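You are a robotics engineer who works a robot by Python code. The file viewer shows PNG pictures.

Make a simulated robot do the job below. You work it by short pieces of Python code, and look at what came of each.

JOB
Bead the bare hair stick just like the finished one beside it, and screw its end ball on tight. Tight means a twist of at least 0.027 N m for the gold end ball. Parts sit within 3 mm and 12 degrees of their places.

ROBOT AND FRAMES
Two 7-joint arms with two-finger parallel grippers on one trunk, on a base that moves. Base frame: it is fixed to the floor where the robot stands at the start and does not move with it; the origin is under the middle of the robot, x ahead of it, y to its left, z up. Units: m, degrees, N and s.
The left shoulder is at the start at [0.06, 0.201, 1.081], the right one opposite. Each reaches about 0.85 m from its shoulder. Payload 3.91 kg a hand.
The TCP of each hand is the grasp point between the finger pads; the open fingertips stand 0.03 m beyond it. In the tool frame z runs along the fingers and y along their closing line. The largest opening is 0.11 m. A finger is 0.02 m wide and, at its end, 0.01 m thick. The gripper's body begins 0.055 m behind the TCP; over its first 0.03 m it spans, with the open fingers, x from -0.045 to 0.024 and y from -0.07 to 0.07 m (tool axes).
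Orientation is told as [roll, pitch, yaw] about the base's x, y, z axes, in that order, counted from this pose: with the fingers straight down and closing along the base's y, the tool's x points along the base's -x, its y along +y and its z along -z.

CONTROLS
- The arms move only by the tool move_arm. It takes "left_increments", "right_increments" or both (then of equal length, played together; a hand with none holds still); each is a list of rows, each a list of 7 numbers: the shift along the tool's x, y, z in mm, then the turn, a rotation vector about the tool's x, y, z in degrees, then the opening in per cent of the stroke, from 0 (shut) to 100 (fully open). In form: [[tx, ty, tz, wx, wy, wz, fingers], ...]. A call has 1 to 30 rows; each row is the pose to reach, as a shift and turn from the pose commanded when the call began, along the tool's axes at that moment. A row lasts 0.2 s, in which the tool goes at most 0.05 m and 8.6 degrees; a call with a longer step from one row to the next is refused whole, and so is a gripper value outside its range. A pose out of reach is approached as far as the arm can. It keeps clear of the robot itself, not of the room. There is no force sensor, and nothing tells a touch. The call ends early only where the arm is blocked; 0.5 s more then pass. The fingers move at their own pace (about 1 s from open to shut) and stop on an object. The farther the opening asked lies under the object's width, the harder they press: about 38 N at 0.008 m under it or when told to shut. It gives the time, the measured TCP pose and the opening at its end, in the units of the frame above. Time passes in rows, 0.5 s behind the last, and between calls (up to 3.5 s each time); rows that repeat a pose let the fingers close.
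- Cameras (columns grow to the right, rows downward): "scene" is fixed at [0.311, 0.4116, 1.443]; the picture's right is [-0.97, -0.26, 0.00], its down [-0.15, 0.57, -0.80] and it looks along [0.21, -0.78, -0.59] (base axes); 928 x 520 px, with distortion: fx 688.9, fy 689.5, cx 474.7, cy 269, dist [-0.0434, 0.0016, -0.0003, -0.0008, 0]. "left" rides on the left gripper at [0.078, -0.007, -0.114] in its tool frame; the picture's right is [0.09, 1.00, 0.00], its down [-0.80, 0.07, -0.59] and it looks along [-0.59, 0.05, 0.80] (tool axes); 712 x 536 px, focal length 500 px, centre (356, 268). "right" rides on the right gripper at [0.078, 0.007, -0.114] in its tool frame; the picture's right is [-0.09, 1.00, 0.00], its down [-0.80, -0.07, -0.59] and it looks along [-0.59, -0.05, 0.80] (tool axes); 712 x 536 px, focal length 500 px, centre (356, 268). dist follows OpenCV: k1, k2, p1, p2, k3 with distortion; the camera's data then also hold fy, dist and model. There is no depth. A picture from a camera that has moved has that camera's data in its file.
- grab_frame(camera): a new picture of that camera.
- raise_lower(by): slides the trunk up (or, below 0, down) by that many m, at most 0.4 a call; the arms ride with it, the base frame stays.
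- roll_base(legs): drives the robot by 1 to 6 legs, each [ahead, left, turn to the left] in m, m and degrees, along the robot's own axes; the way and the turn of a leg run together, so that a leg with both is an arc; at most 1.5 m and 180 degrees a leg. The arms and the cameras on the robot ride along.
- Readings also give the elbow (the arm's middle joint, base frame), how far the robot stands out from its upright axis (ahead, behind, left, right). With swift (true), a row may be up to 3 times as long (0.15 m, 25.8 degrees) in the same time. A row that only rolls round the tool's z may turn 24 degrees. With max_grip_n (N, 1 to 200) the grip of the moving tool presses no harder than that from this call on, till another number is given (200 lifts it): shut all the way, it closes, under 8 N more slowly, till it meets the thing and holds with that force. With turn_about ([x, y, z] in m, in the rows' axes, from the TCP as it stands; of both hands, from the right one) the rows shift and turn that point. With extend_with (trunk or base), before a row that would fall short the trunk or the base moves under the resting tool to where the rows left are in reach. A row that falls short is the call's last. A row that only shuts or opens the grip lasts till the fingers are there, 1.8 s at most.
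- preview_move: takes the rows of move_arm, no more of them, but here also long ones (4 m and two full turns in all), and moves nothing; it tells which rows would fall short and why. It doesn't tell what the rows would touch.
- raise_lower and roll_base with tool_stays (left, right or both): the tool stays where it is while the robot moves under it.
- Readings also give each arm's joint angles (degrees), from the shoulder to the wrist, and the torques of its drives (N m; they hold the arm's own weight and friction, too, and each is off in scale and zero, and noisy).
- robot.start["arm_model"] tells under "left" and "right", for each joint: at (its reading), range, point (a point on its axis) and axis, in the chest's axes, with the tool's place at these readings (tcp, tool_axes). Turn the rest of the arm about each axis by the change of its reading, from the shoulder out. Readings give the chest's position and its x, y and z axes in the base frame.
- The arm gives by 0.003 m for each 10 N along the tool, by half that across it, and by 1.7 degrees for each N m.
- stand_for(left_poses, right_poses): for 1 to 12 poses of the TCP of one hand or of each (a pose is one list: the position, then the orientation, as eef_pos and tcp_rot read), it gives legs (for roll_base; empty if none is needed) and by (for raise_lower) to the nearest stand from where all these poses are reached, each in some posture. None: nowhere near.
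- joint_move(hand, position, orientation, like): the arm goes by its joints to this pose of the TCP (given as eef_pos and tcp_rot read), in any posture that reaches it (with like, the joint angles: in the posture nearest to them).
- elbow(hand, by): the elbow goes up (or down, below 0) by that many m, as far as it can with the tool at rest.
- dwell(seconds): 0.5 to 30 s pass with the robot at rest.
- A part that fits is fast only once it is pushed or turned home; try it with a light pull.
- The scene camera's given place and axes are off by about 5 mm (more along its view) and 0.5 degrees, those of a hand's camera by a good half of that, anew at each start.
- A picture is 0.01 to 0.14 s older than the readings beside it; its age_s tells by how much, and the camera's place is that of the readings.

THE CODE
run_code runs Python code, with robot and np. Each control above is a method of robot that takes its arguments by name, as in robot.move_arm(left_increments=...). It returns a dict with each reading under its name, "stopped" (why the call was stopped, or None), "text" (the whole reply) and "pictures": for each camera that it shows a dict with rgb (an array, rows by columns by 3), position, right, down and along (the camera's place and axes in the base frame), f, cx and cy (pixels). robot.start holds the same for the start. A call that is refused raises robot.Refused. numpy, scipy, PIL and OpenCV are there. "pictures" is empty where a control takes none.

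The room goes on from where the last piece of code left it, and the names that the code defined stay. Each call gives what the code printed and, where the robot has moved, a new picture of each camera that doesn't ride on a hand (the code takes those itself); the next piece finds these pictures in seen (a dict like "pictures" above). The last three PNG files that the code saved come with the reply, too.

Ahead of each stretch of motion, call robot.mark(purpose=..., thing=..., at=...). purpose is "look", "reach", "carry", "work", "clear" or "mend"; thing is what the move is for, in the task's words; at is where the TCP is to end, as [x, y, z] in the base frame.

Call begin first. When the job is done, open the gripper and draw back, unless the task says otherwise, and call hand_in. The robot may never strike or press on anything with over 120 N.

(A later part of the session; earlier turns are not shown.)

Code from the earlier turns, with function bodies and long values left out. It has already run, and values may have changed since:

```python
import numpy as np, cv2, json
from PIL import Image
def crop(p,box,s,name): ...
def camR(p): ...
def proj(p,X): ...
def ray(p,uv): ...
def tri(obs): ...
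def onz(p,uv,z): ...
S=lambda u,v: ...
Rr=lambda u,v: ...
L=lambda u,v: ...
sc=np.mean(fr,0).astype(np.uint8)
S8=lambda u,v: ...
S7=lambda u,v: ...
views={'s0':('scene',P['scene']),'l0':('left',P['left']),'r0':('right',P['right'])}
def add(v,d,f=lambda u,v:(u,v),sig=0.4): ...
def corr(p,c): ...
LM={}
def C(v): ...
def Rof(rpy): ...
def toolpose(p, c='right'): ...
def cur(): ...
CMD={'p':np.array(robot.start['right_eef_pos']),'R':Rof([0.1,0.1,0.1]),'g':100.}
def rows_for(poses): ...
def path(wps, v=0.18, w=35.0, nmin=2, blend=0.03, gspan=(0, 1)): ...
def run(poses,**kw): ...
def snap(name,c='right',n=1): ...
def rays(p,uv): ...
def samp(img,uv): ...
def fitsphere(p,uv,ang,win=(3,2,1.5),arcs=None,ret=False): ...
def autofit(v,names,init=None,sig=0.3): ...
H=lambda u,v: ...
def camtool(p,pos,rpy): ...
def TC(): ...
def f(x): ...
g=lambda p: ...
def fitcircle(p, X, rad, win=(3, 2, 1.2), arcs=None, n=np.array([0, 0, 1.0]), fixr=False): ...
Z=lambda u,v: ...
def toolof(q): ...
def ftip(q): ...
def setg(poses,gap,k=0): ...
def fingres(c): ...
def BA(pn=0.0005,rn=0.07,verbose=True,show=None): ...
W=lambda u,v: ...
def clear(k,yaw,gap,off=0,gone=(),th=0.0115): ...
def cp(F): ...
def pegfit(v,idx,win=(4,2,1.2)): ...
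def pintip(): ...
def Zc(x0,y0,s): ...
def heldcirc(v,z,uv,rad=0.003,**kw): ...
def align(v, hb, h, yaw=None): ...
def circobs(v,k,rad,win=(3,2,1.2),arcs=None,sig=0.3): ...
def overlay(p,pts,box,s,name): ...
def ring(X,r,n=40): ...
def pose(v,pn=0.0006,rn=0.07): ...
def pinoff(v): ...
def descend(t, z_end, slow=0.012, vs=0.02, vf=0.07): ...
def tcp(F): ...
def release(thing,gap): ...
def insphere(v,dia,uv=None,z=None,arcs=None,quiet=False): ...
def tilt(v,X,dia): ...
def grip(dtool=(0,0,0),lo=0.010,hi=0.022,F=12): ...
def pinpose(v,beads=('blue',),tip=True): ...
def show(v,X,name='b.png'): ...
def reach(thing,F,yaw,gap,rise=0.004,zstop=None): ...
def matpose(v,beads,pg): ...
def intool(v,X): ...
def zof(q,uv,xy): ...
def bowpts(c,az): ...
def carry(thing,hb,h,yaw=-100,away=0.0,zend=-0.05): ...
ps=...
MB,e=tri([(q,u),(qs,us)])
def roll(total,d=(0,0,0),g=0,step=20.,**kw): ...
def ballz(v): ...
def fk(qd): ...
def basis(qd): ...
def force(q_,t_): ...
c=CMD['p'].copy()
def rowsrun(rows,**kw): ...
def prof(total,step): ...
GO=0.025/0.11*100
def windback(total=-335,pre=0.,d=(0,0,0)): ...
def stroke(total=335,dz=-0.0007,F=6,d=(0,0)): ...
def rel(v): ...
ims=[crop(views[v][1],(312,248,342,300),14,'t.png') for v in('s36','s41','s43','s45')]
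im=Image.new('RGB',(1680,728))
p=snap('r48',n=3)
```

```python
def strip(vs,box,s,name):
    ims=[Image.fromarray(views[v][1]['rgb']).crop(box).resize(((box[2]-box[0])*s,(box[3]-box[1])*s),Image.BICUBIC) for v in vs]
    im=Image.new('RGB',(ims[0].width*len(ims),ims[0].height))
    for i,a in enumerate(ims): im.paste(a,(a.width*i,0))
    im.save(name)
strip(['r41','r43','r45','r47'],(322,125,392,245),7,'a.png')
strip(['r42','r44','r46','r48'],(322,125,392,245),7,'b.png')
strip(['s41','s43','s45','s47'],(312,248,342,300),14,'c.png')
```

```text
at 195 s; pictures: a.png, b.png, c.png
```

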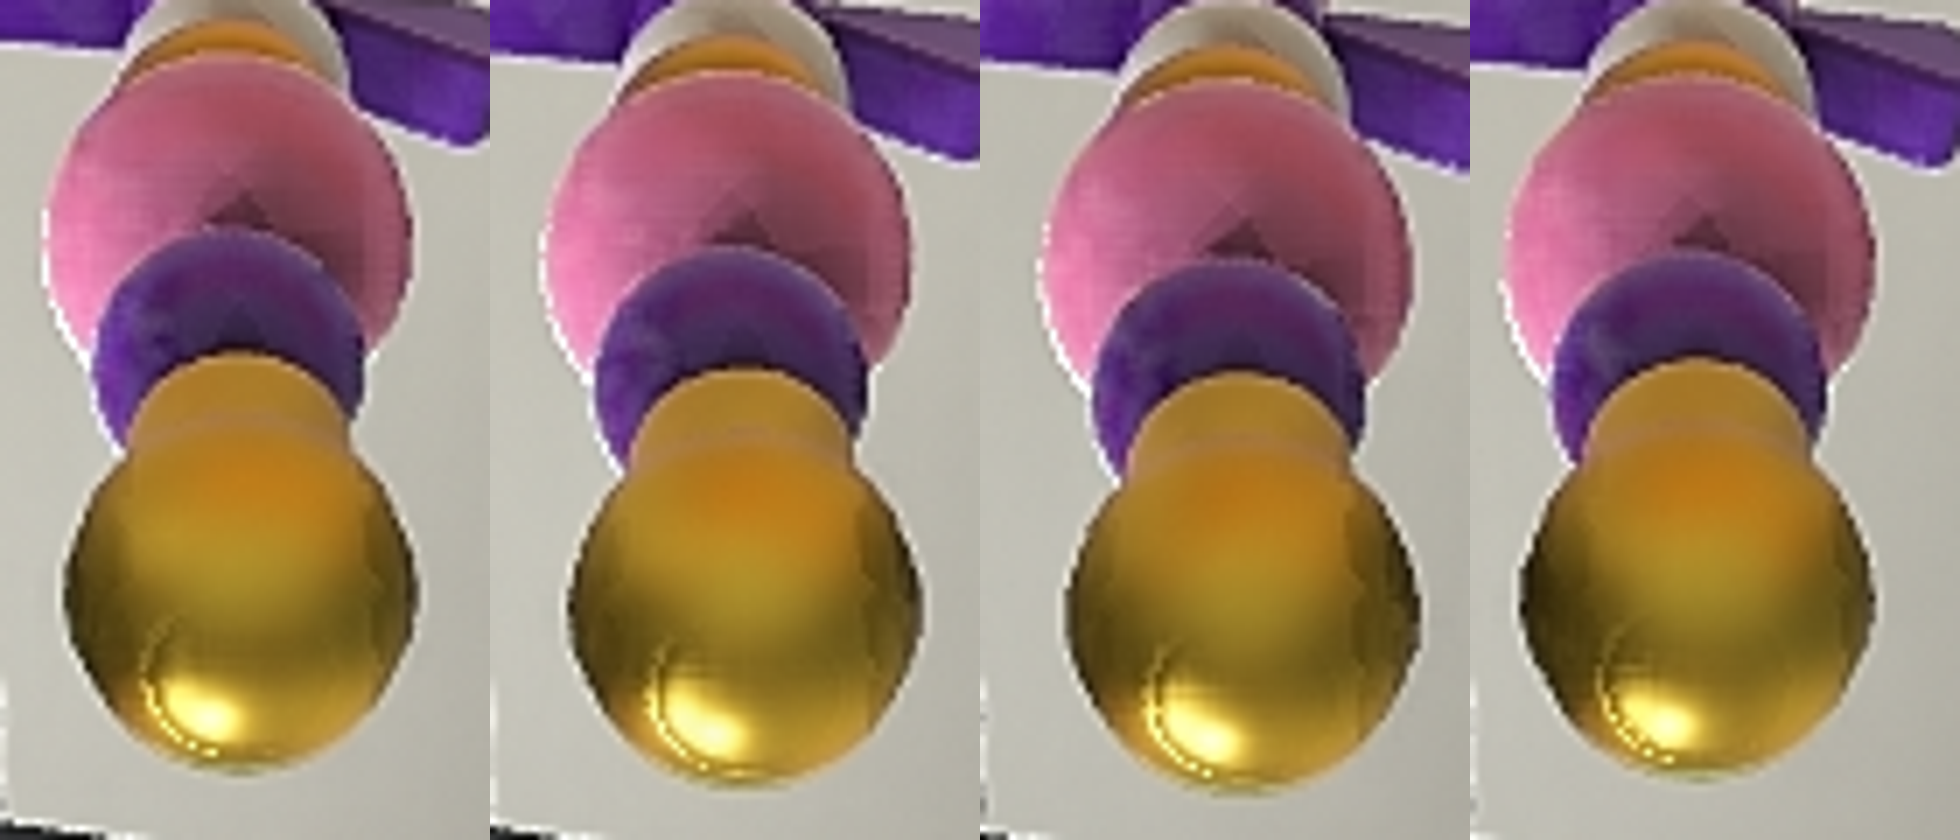

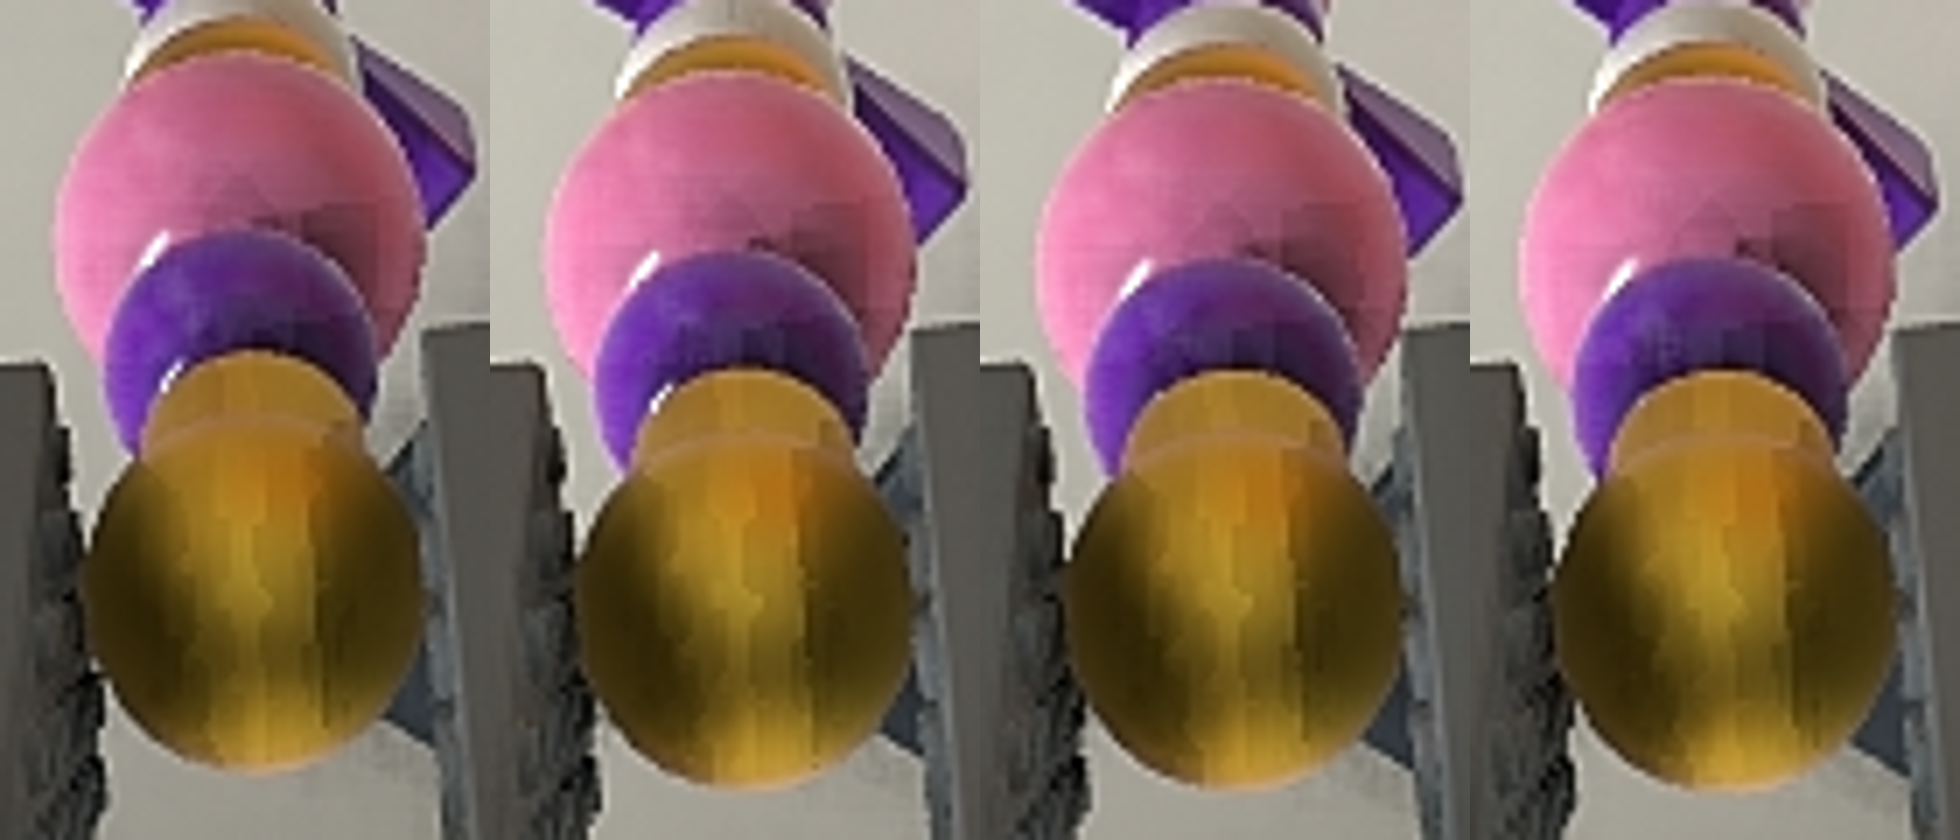

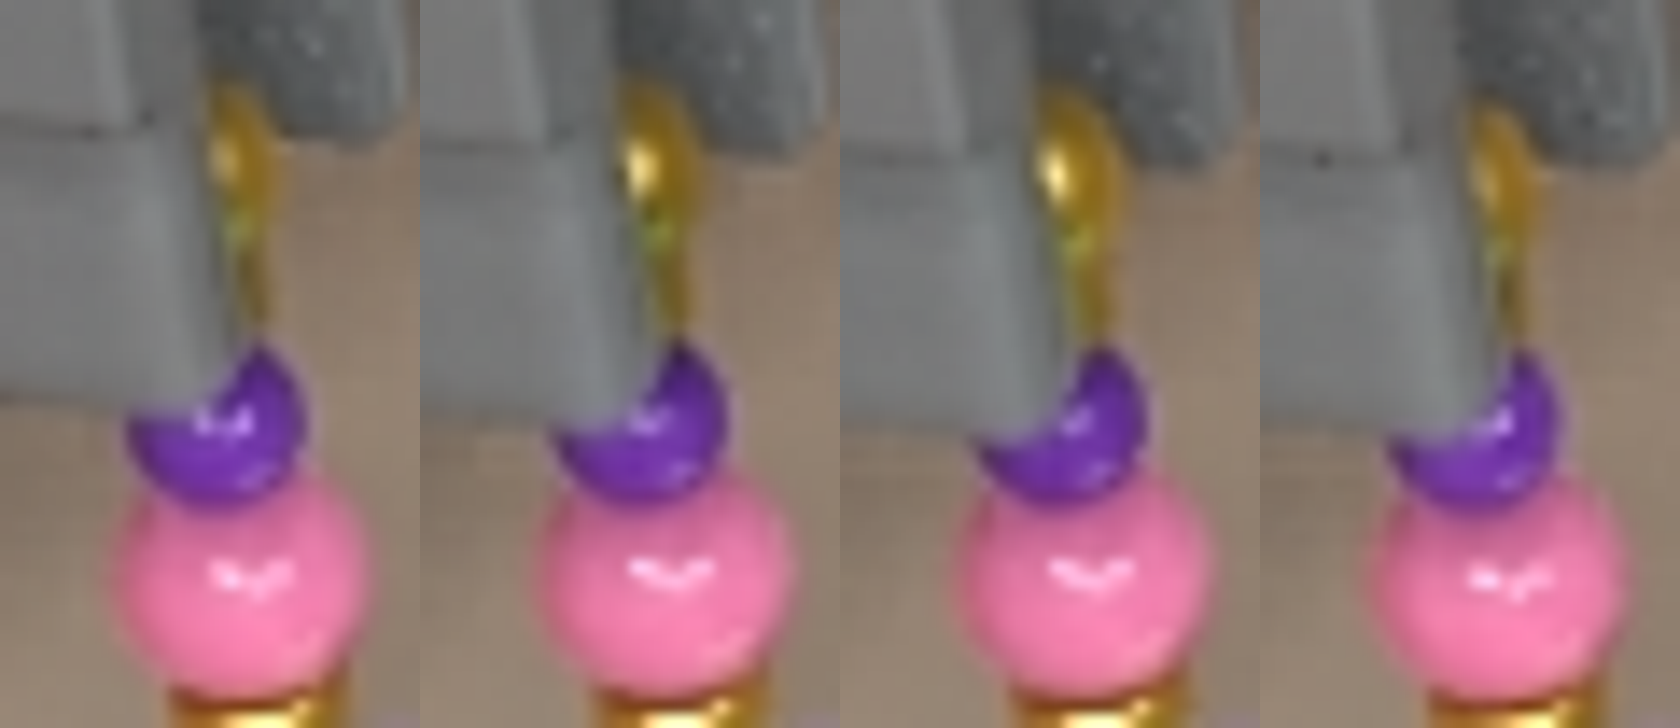

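```python
r=windback(-95)
p=snap('r49',n=3); matpose('r49',['blue','green'],[0,1,2,3,4,5,6,7,8,9,10,11,12,13]); rel('r49')
s=snap('s49','scene',n=8)
a=crop(s,(308,248,348,305),16,'t.png'); b_=crop(sc,(253,292,293,349),16,'t.png')
im=Image.new('RGB',(1280,912)); im.paste(a,(0,0)); im.paste(b_,(640,0)); im.save('a.png')
crop(p,(296,120,416,260),8,'b.png')
qs=C('s49')
def sfit(q,X,rad,arcs):
    u,a_,m,fr=fitsphere(q,proj(q,X),rad/np.linalg.norm(X-q['position']),win=(2,1.5,1.2),arcs=arcs); return u,round(m,2),round(fr,2)
for nm,xy,q in(('ours',LM['tip'][:2],qs),('model',MB[:2],qs)):
    for k,z,rad,arcs in(('ball',1.0113,.008,[(130,400)]),('purple',.9908,.007,[(320,220)]),('pink',.9758,.01,[(310,60),(120,220)]),('big',.904,.01,[(320,50),(110,210)])):
        u,m,fr=sfit(q,np.r_[xy,z],rad,arcs); print(nm,k,np.round(u,2),zof(q,u,xy),m,fr)
```

```text
t 197.4 pos [0.6264, -0.1091, 1.0358] err [0.9 0.7 1.5] rot [0.0, -0.2, -57.0] gap 0.025 stopped None q7 76.1 t7 -0.04 load -0.7 [110.0, -260.0]
r49 pose noise [ 0.44  0.26 -0.28] [-0.03 -0.01 -0.  ] res/sig {'blue': 0.8, 'green': 1.3, 'p0': 0.4, 'p1': 0.4, 'p2': 0.6, 'p3': 0.4, 'p4': 0.4, 'p5': 0.3, 'p6': 0.6, 'p7': 0.2, 'p8': 0.3, 'p9': 0.5, 'p10': 0.2, 'p11': 0.5, 'p12': 0.3, 'p13': 0.8}
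r49 pose noise [ 0.44  0.26 -0.28] [-0.03 -0.01  0.  ] res/sig {'blue': 0.7, 'green': 1.3, 'p0': 0.5, 'p1': 0.4, 'p2': 0.6, 'p3': 0.5, 'p4': 0.4, 'p5': 0.3, 'p6': 0.6, 'p7': 0.2, 'p8': 0.3, 'p9': 0.5, 'p10': 0.2, 'p11': 0.6, 'p12': 0.3, 'p13': 0.8}
ftip [ 0.6253 -0.1096  1.0051] off [-0.0002  0.0001 -0.0292]
r49 neck [356.65 192.12] neck centre below top edge of purple, pink, big purple (px) [np.float64(31.2), np.float64(56.92), np.float64(113.33)]
ours ball [324.28 261.73] (np.float64(1.010717166447216), array([0.1, 0.1])) 0.21 0.91
ours purple [326.95 277.94] (np.float64(0.9890774967626657), array([0.1, 0.1])) 0.18 1.0
ours pink [328.26 288.55] (np.float64(0.9745970867338912), array([0.5, 0.3])) 0.15 0.94
ours big [336.89 337.37] (np.float64(0.9026765383530143), array([-0.1, -0. ])) 0.1 0.98
model ball [270.36 306.23] (np.float64(1.0112621957914487), array([0., 0.])) 0.23 0.88
model purple [274.   321.92] (np.float64(0.9910302801140785), array([0., 0.])) 0.19 0.94
model pink [277.03 333.63] (np.float64(0.9753573292587601), array([-0.2, -0.1])) 0.19 0.83
model big [288.52 383.54] (np.float64(0.9038585153825391), array([0., 0.])) 0.1 1.0
at 197 s; pictures: scene, t.png, a.png, b.png
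```

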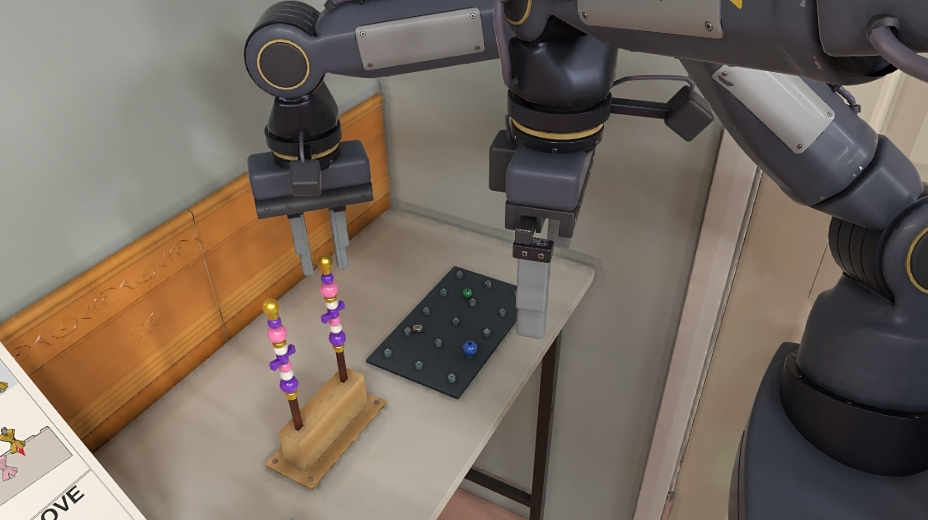

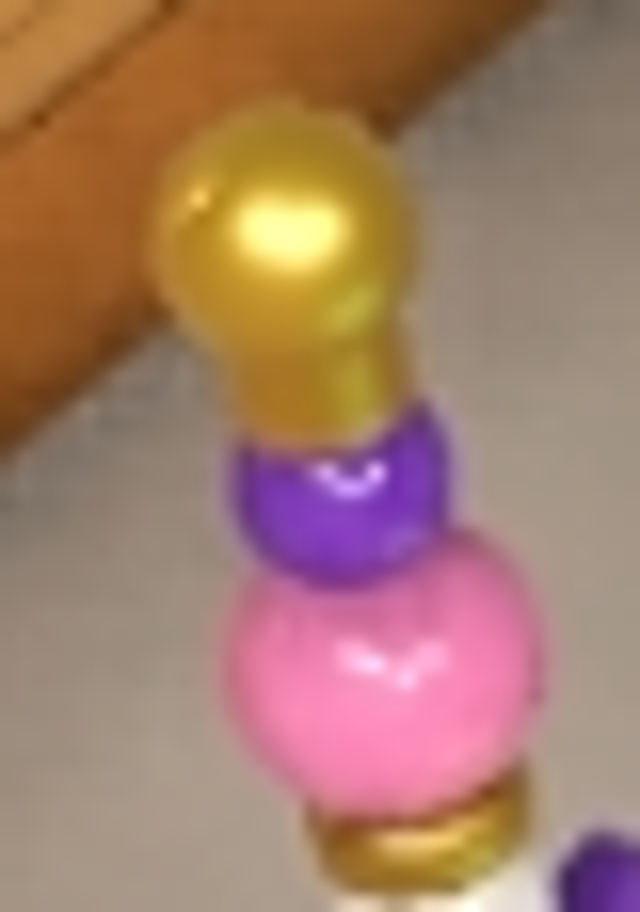

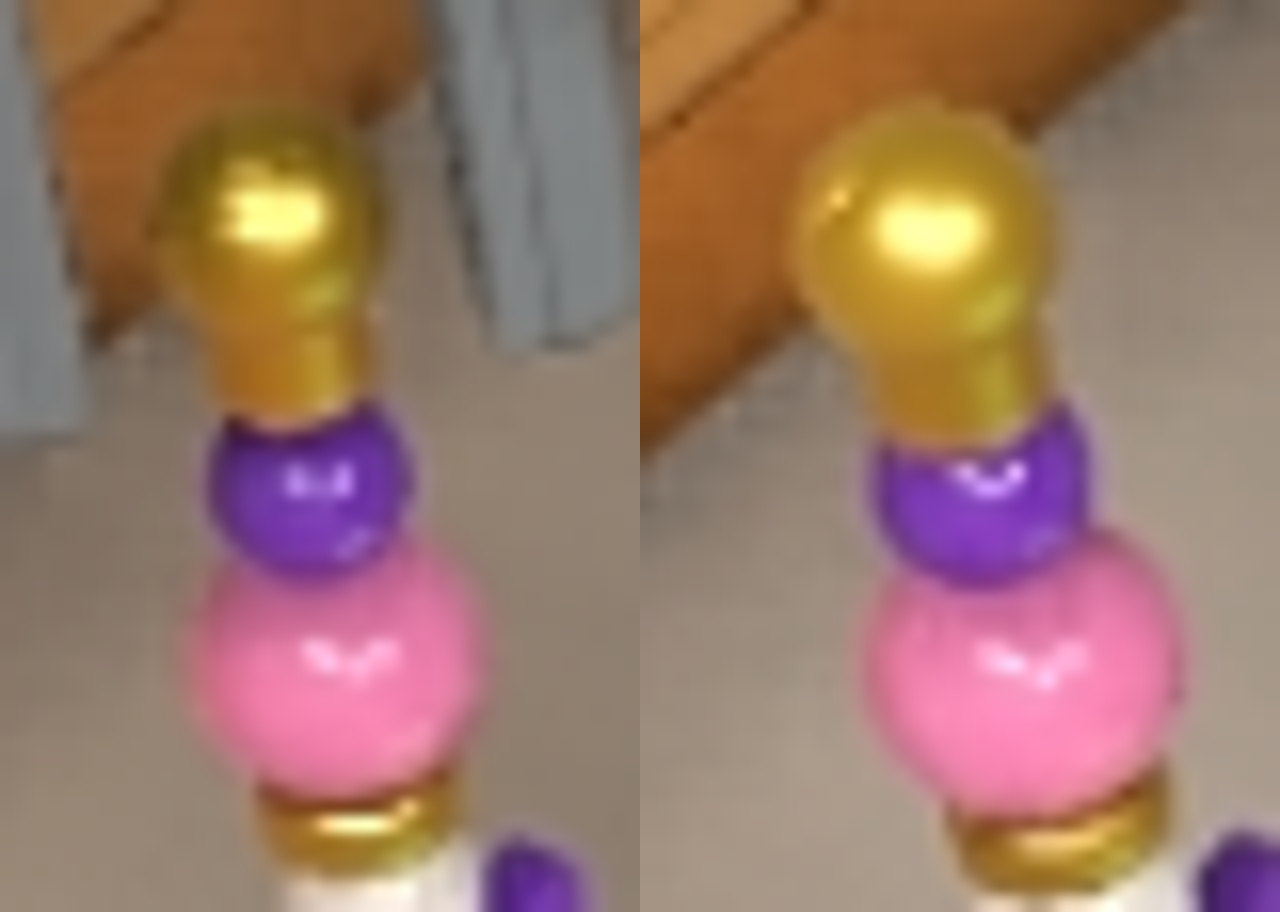

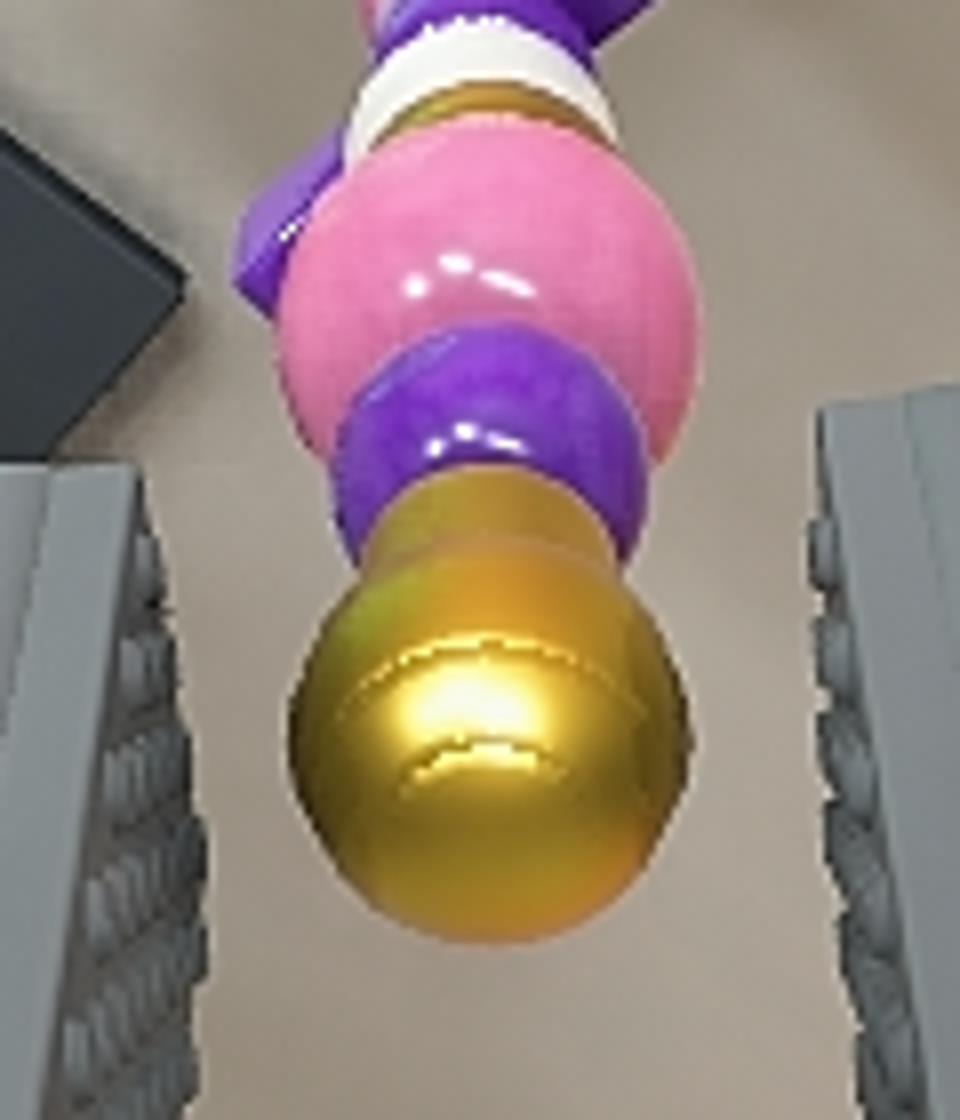

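```python
rows=[[0,0,0,0,0,-240*f,GO] for f in prof(240,23)]
r=rowsrun(rows)
p=snap('r50',n=3); matpose('r50',['blue'],[0,1,2,4,5,6,8,9,10,11,12,13]); rel('r50'); s50=snap('s50','scene',n=5)
r=stroke(dz=-0.0003,F=15)
p=snap('r51',n=3); crop(p,(0,0,712,400),2,'c.png')
matpose('r51',[],[0,1,2,3,4,5,6,7,8,9,10,11,12,13]); ballz('r51'); rel('r51')
strip(['r45','r47','r50'],(322,125,392,245),8,'a.png')
strip(['r46','r48','r51'],(322,125,392,245),8,'b.png')
```

```text
t 200.3 pos [0.6267, -0.1082, 1.0363] err [1.2 1.6 2. ] rot [0.1, -0.1, -177.0] gap 0.025 stopped None q7 -153.6 t7 -0.01 load -0.1 [350.0, -20.0]
r50 pose noise [0.26 0.27 0.14] [-0.03  0.01  0.05] res/sig {'blue': 0.2, 'p0': 0.3, 'p1': 0.3, 'p2': 0.3, 'p4': 0.1, 'p5': 0.5, 'p6': 0.1, 'p9': 0.5, 'p10': 0.5, 'p11': 0.6, 'p12': 0.7, 'p13': 0.4}
r50 pose noise [0.26 0.27 0.14] [-0.03  0.02  0.05] res/sig {'blue': 0.2, 'p0': 0.3, 'p1': 0.4, 'p2': 0.3, 'p4': 0.1, 'p5': 0.4, 'p6': 0.1, 'p9': 0.5, 'p10': 0.6, 'p11': 0.6, 'p12': 0.6, 'p13': 0.4}
ftip [ 0.6254 -0.1106  1.0051] off [-0.0001 -0.0009 -0.0292]
r50 neck [356.46 191.23] neck centre below top edge of purple, pink, big purple (px) [np.float64(29.89), np.float64(54.53), np.float64(111.85)]
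t 205.5 pos [0.6267, -0.1079, 1.0364] err [1.2 1.9 2.4] rot [0.0, 0.2, -152.1] gap 0.0145 stopped None q7 165.2 t7 0.11 load -0.2 [10.0, -350.0]
r51 pose noise [-0.05  0.02  0.24] [-0.   -0.03  0.04] res/sig {'p1': 0.6, 'p2': 0.5, 'p3': 0.2, 'p4': 0.3, 'p5': 0.3, 'p6': 0.5, 'p7': 0.7, 'p8': 0.3, 'p9': 0.3, 'p10': 0.3, 'p11': 0.6, 'p13': 0.7}
r51 pose noise [-0.05  0.02  0.25] [-0.   -0.03  0.04] res/sig {'p1': 0.6, 'p2': 0.5, 'p3': 0.1, 'p4': 0.3, 'p5': 0.3, 'p6': 0.5, 'p7': 0.7, 'p8': 0.3, 'p9': 0.3, 'p10': 0.4, 'p11': 0.6, 'p13': 0.7}
ftip [ 0.6256 -0.1101  1.005 ] off [ 0.0001 -0.0004 -0.029 ]
r51 ftip [ 0.6256 -0.1101  1.005 ] neck in tool [-0.22 -0.02 37.3 ] ball in tool [ 0.23 -0.11 24.1 ] ball world [ 0.6257 -0.1099  1.0109] z on pin axis (np.float64(1.0099129462102645), array([-0.1,  0.2]))
r51 neck [357.68 190.96] neck centre below top edge of purple, pink, big purple (px) [np.float64(30.3), np.float64(55.31), np.float64(111.44)]
at 205 s; pictures: scene, c.png, a.png, b.png
```

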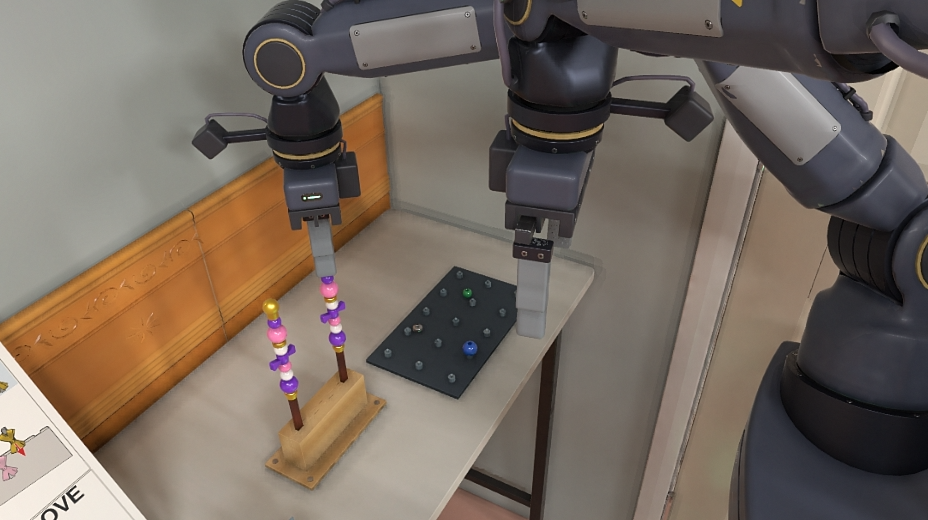

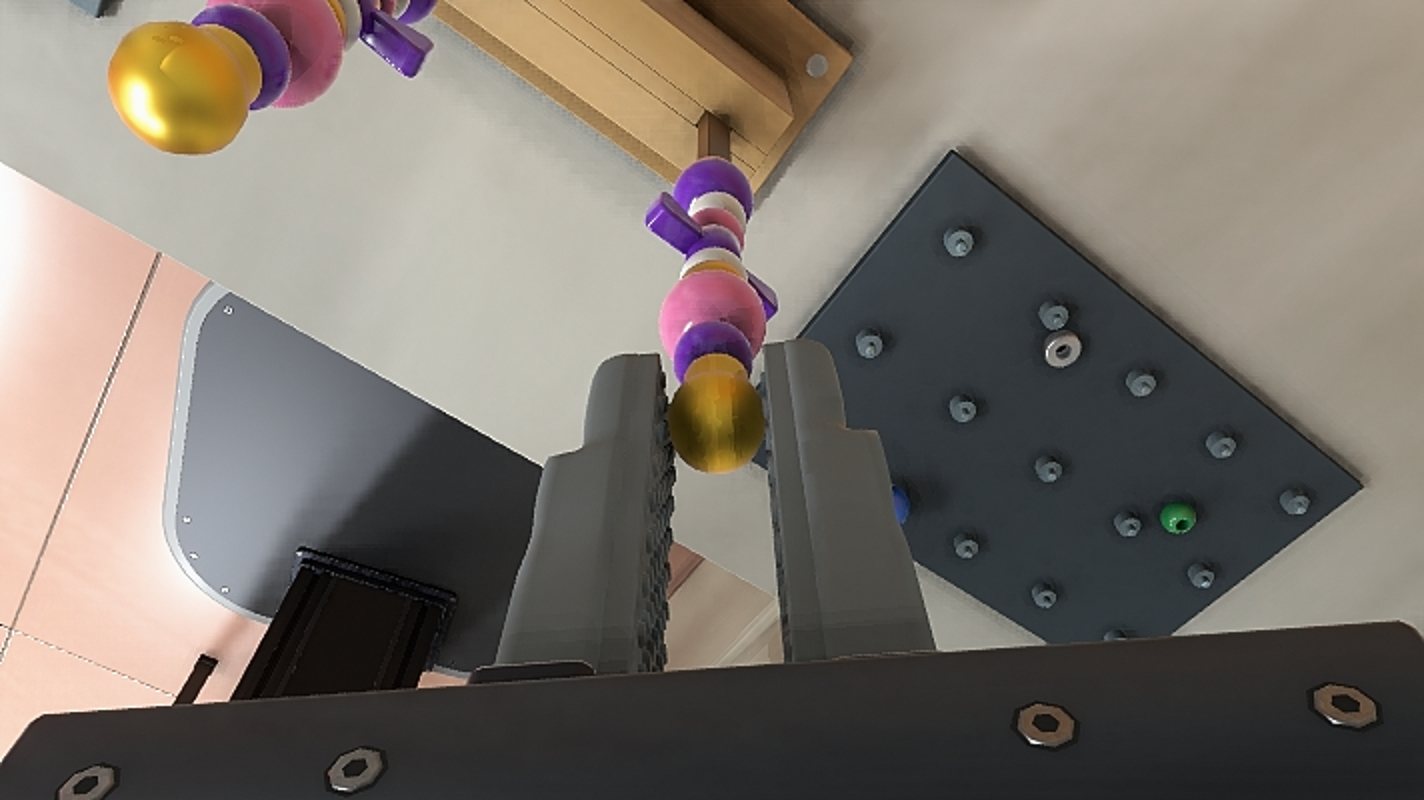

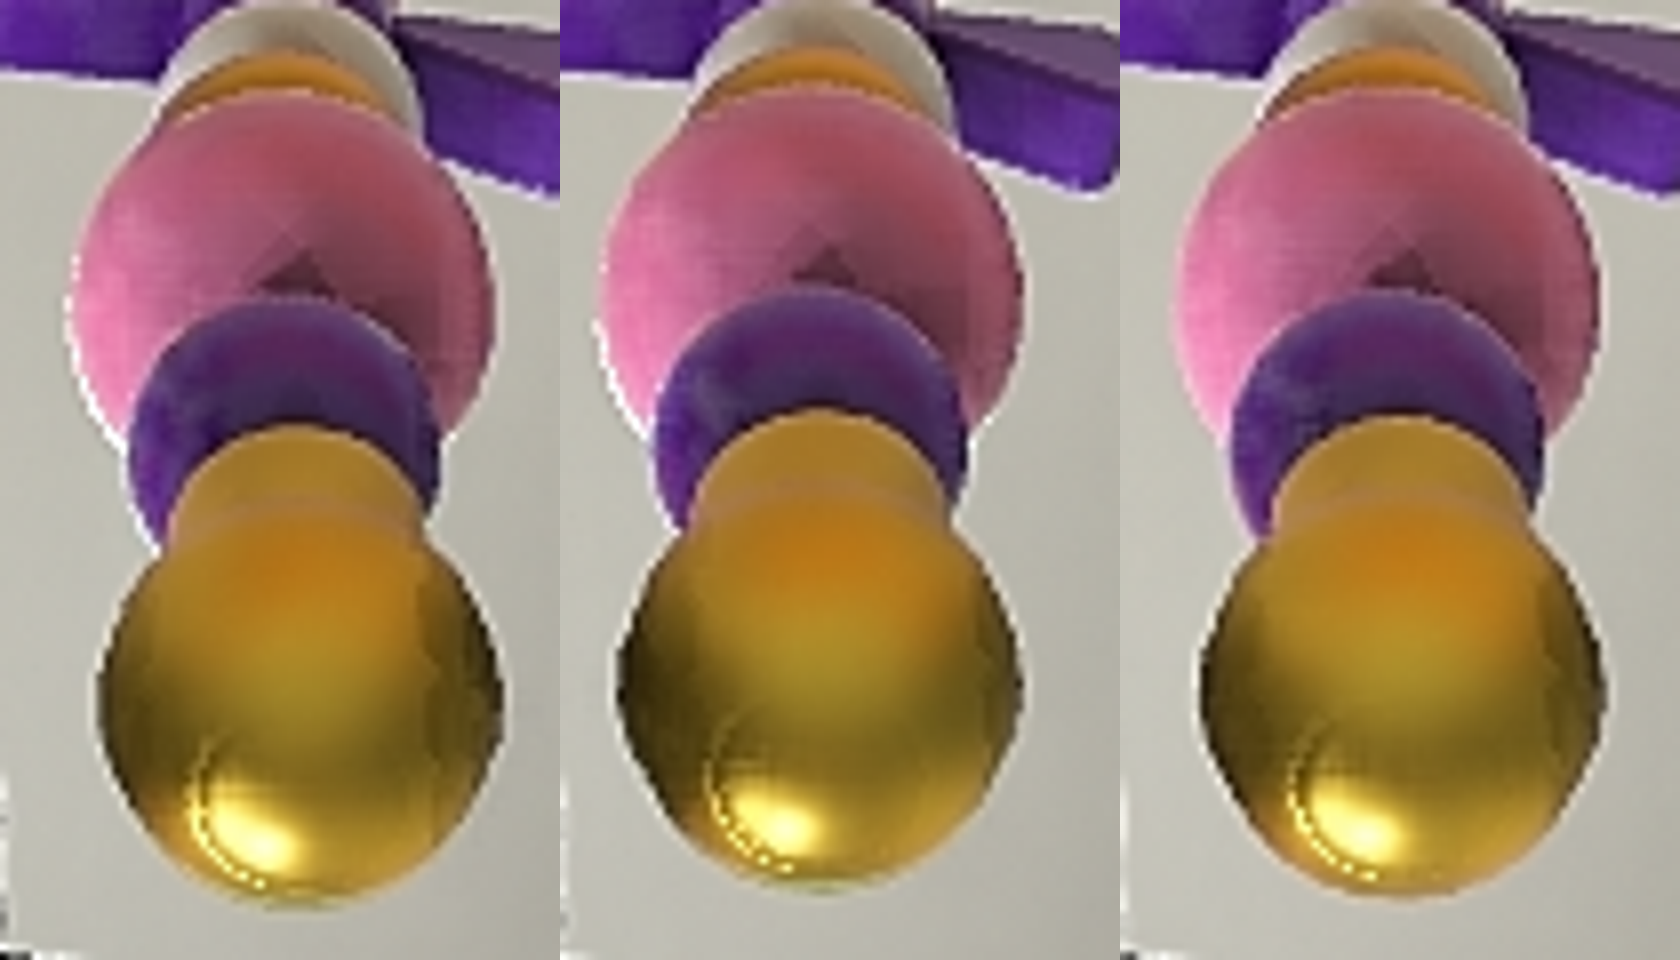

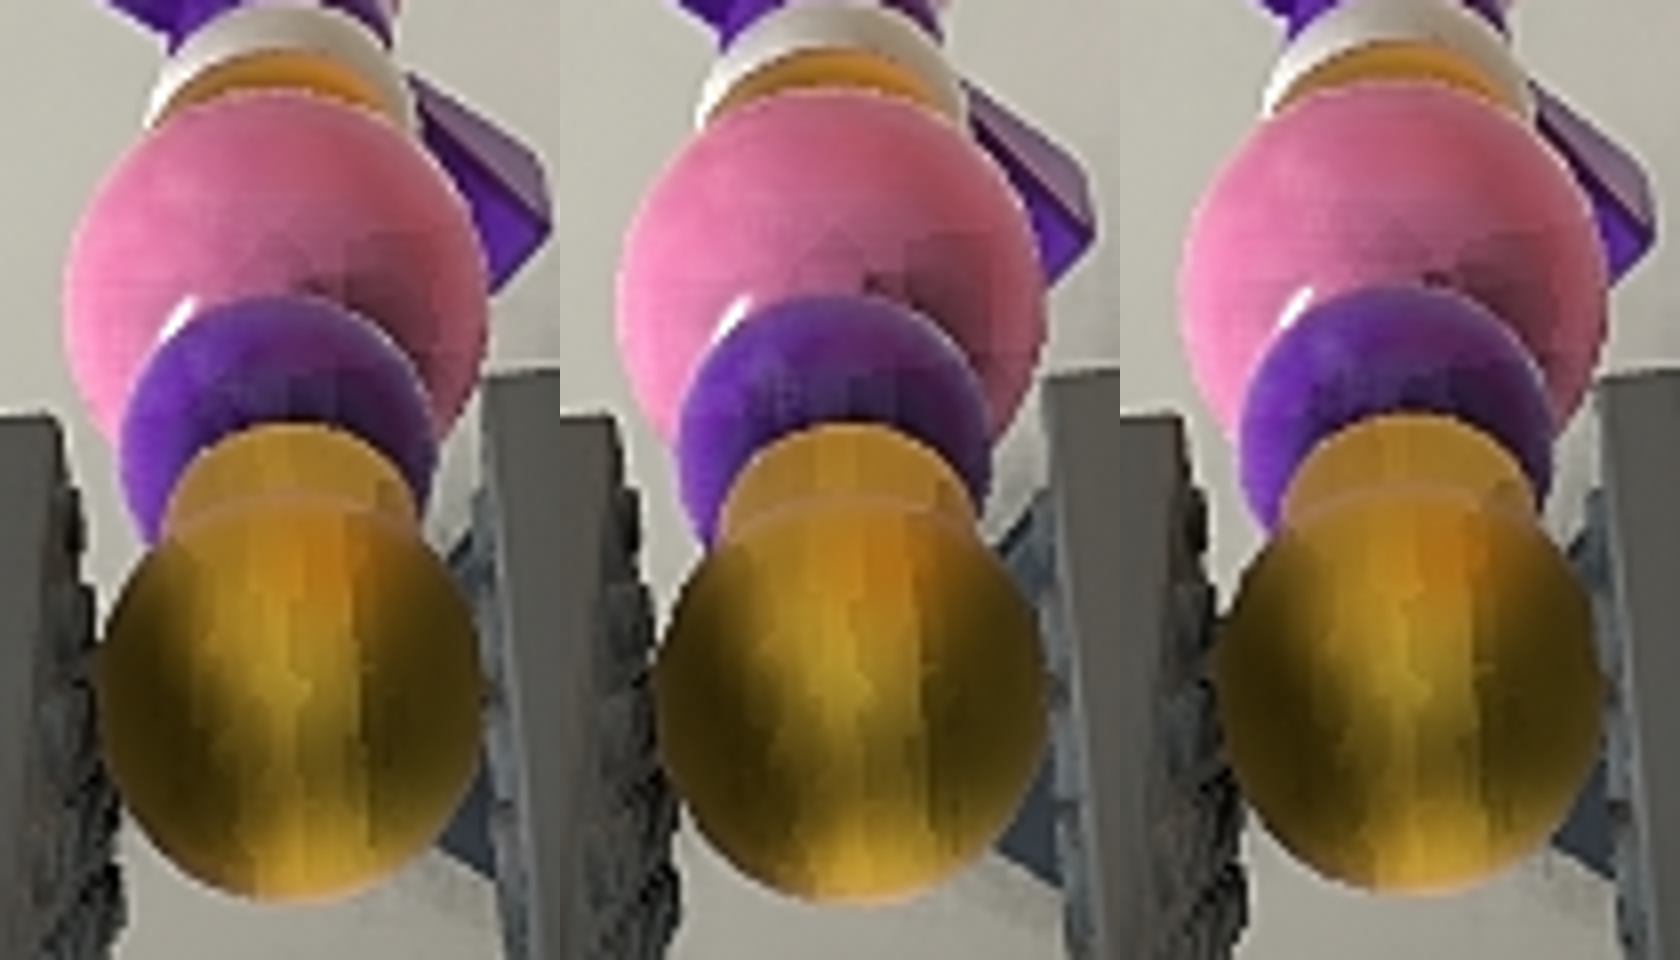

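```python
crop(views['r50'][1],(300,90,410,170),14,'a.png')
crop(views['r51'][1],(310,85,400,170),14,'b.png')
```

```text
at 205 s; pictures: a.png, b.png
```

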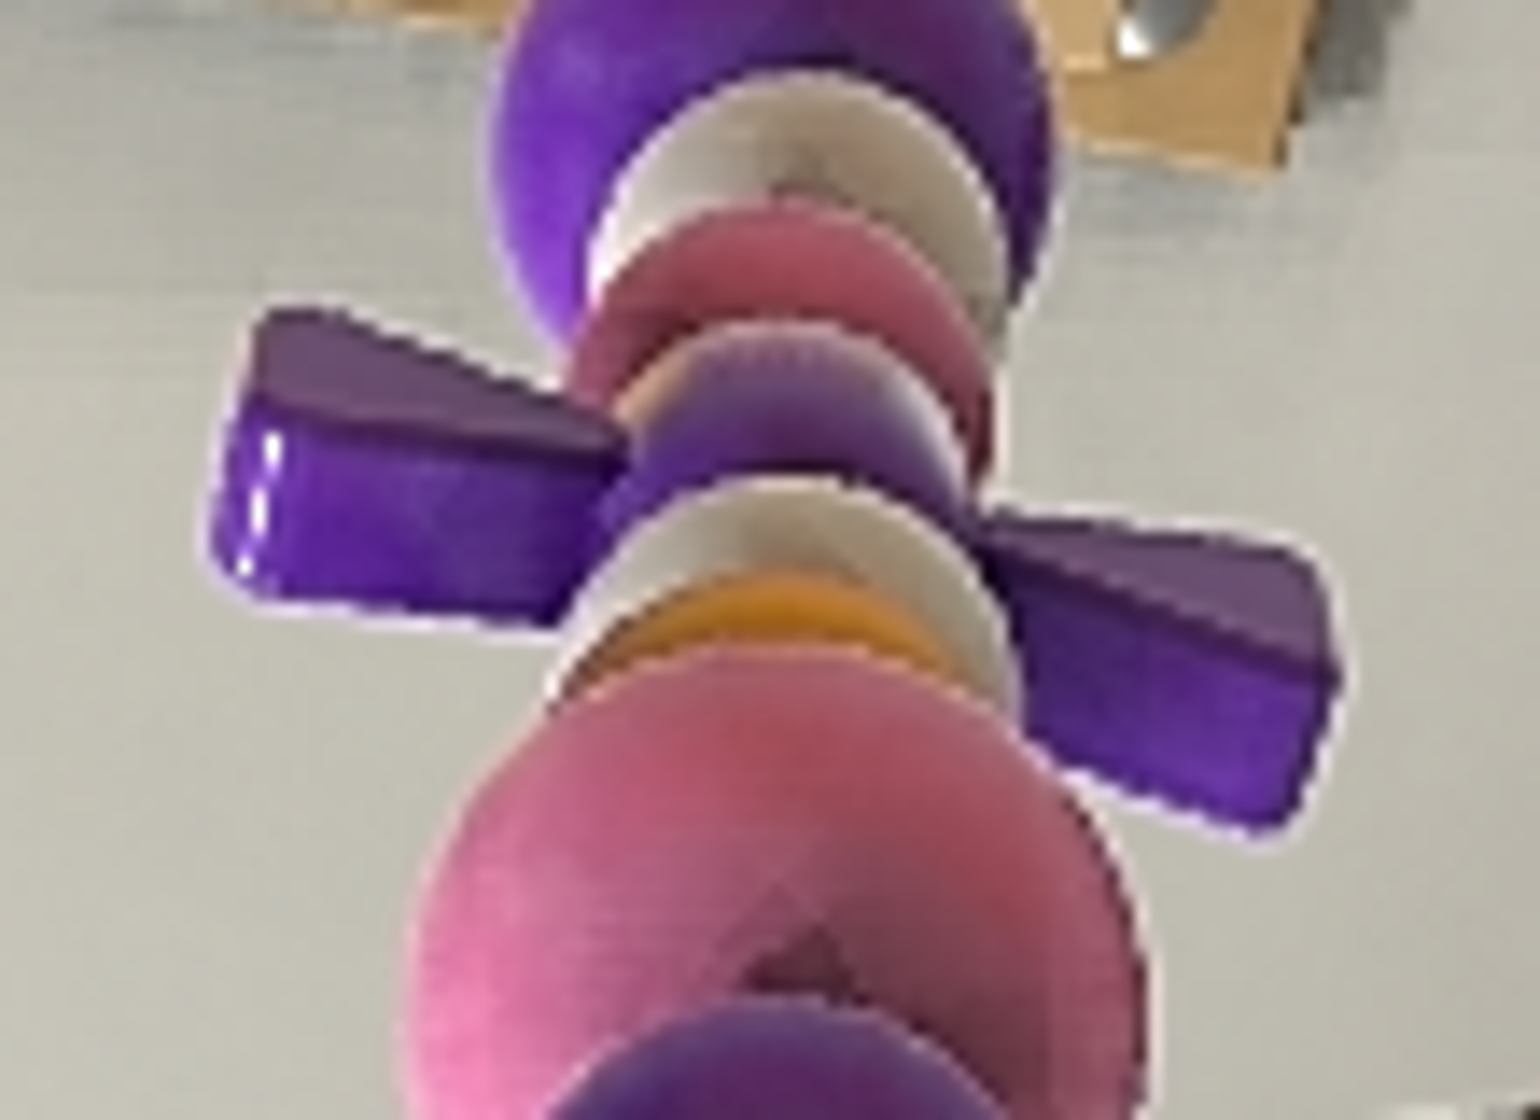

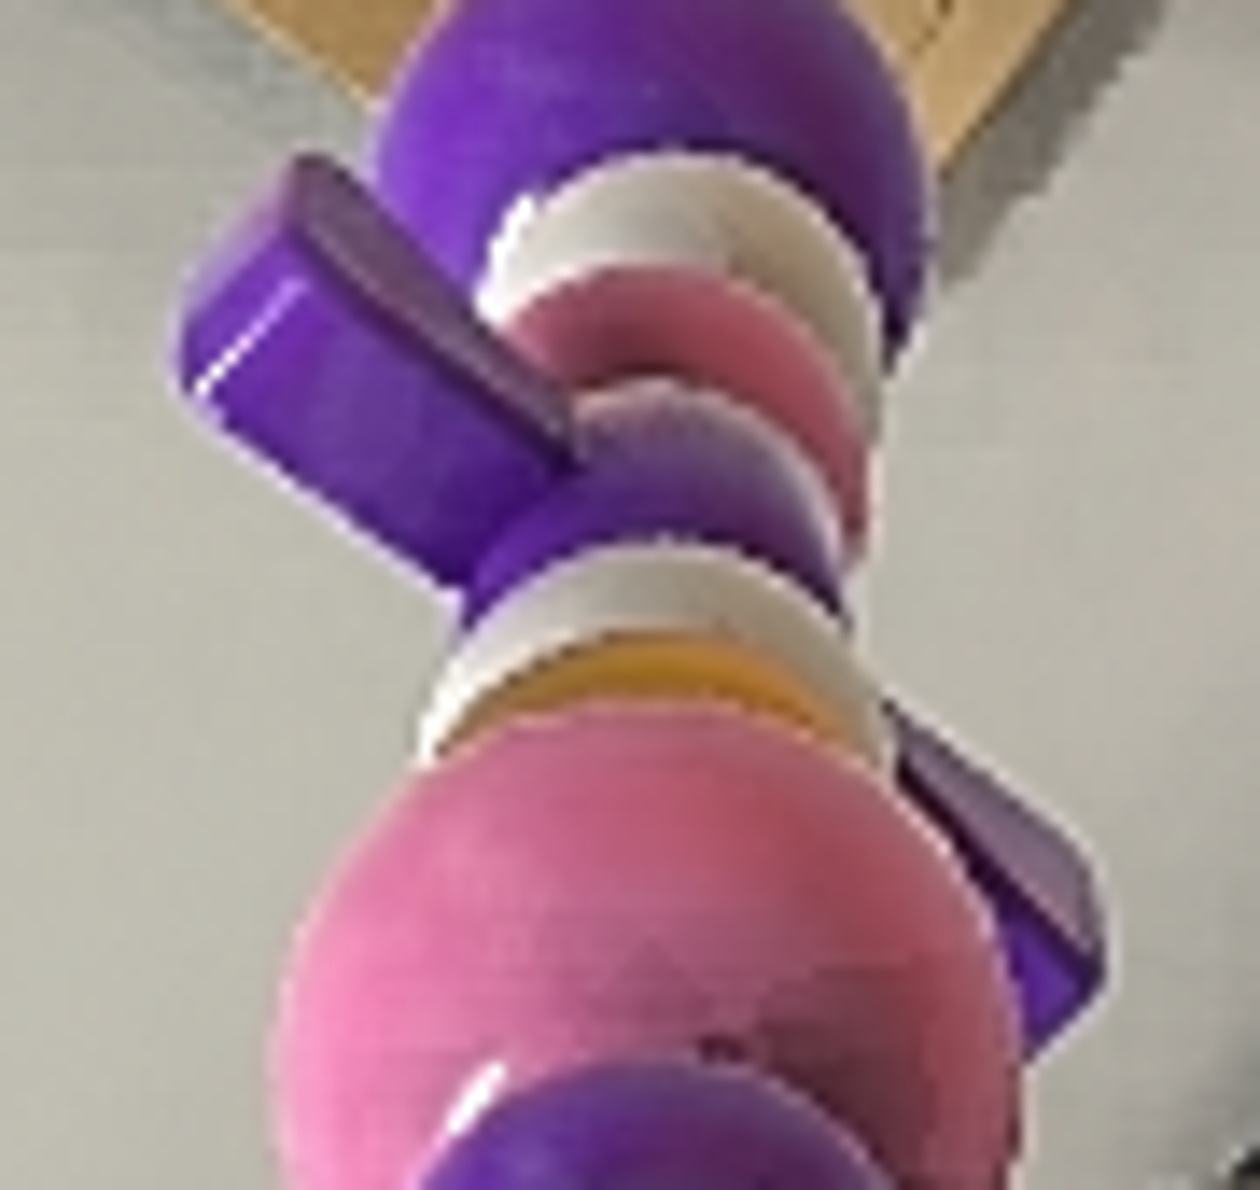

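```python
def az(v,Z_,a,b):
    q=C(v); A_=onz(q,Z_(*a),0.946); B_=onz(q,Z_(*b),0.946); return np.degrees(np.arctan2(*(A_-B_)[1::-1])),np.linalg.norm(A_-B_)
print(az('r50',Zc(300,90,14),(250,400),(1335,688))); a51=az('r51',Zc(310,85,14),(285,225),(1100,968)); print(a51)
assert abs(a51[0]-77.2)<7
END=np.array([0.50,-0.27,1.14])
robot.mark(purpose='clear',thing='gold end ball',at=END.tolist())
c=CMD['p'].copy(); G=0.06/0.11*100
first=[(c,CMD['R'],G)]
run(first)
ps=path([(c+[0,0,0.05],-148,0.06),(np.array([0.585,-0.165,1.125]),-125,0.06),(END,-80,0.06)],v=0.15,w=38,blend=0.025)
r=run(ps)
s=snap('s52','scene',n=8); crop(s,(250,245,370,440),7,'a.png'); crop(s,(240,240,560,500),4,'b.png')
qs=C('s52')
for nm,xy,q in(('ours',LM['tip'][:2],qs),('model',MB[:2],qs)):
    for k,z,rad,arcs in(('ball',1.0113,.008,[(130,400)]),('purple',.9908,.007,[(320,220)]),('pink',.9758,.01,[(310,60),(120,220)]),('big',.904,.01,[(320,50),(110,210)])):
        u,m,fr=sfit(q,np.r_[xy,z],rad,arcs); print(nm,k,zof(q,u,xy))
```

```text
(np.float64(72.42159246995138), np.float64(0.03356718186044465))
(np.float64(69.57099686086879), np.float64(0.0333482409173995))
Traceback (most recent call last):
  File "code74", line 5, in <module>
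    assert abs(a51[0]-77.2)<7
           ^^^^^^^^^^^^^^^^^^
AssertionError
at 205 s; pictures: none, as the robot has not moved
```

```python
END=np.array([0.50,-0.27,1.14])
robot.mark(purpose='clear',thing='gold end ball',at=END.tolist())
r=run([(CMD['p'].copy(),CMD['R'],0.06/0.11*100)])
p=snap('r52',n=4); matpose('r52',[],[0,1,2,3,4,5,6,7,8,9,10,11,12,13])
crop(p,(310,85,400,170),14,'b.png')
strip(['r38','r48','r51','r52'],(335,45,380,90),10,'a.png')
crop(views['r35'][1],(130,90,410,145),6,'c.png')
```

```text
t 206.4 pos [0.6272, -0.1078, 1.0363] err [1.7 2.  2.3] rot [0.0, 0.1, -152.0] gap 0.06 stopped None q [-19.5, 55.8, -13.7, 48.5, -8.4, 80.5, 165.0]
r52 pose noise [-0.25  0.12  0.05] [-0.03 -0.03  0.08] res/sig {'p3': 0.1, 'p4': 0.5, 'p7': 0.5, 'p8': 0.3, 'p9': 0.6, 'p10': 0.2, 'p11': 0.6, 'p12': 0.8, 'p13': 0.6}
r52 pose noise [-0.26  0.12  0.04] [-0.03 -0.03  0.08] res/sig {'p3': 0.0, 'p4': 0.5, 'p7': 0.5, 'p8': 0.3, 'p9': 0.7, 'p10': 0.2, 'p11': 0.6, 'p12': 0.8, 'p13': 0.6}
ftip [ 0.626  -0.1102  1.0053] off [ 0.0005 -0.0005 -0.0287]
at 206 s; pictures: scene, b.png, a.png, c.png
```

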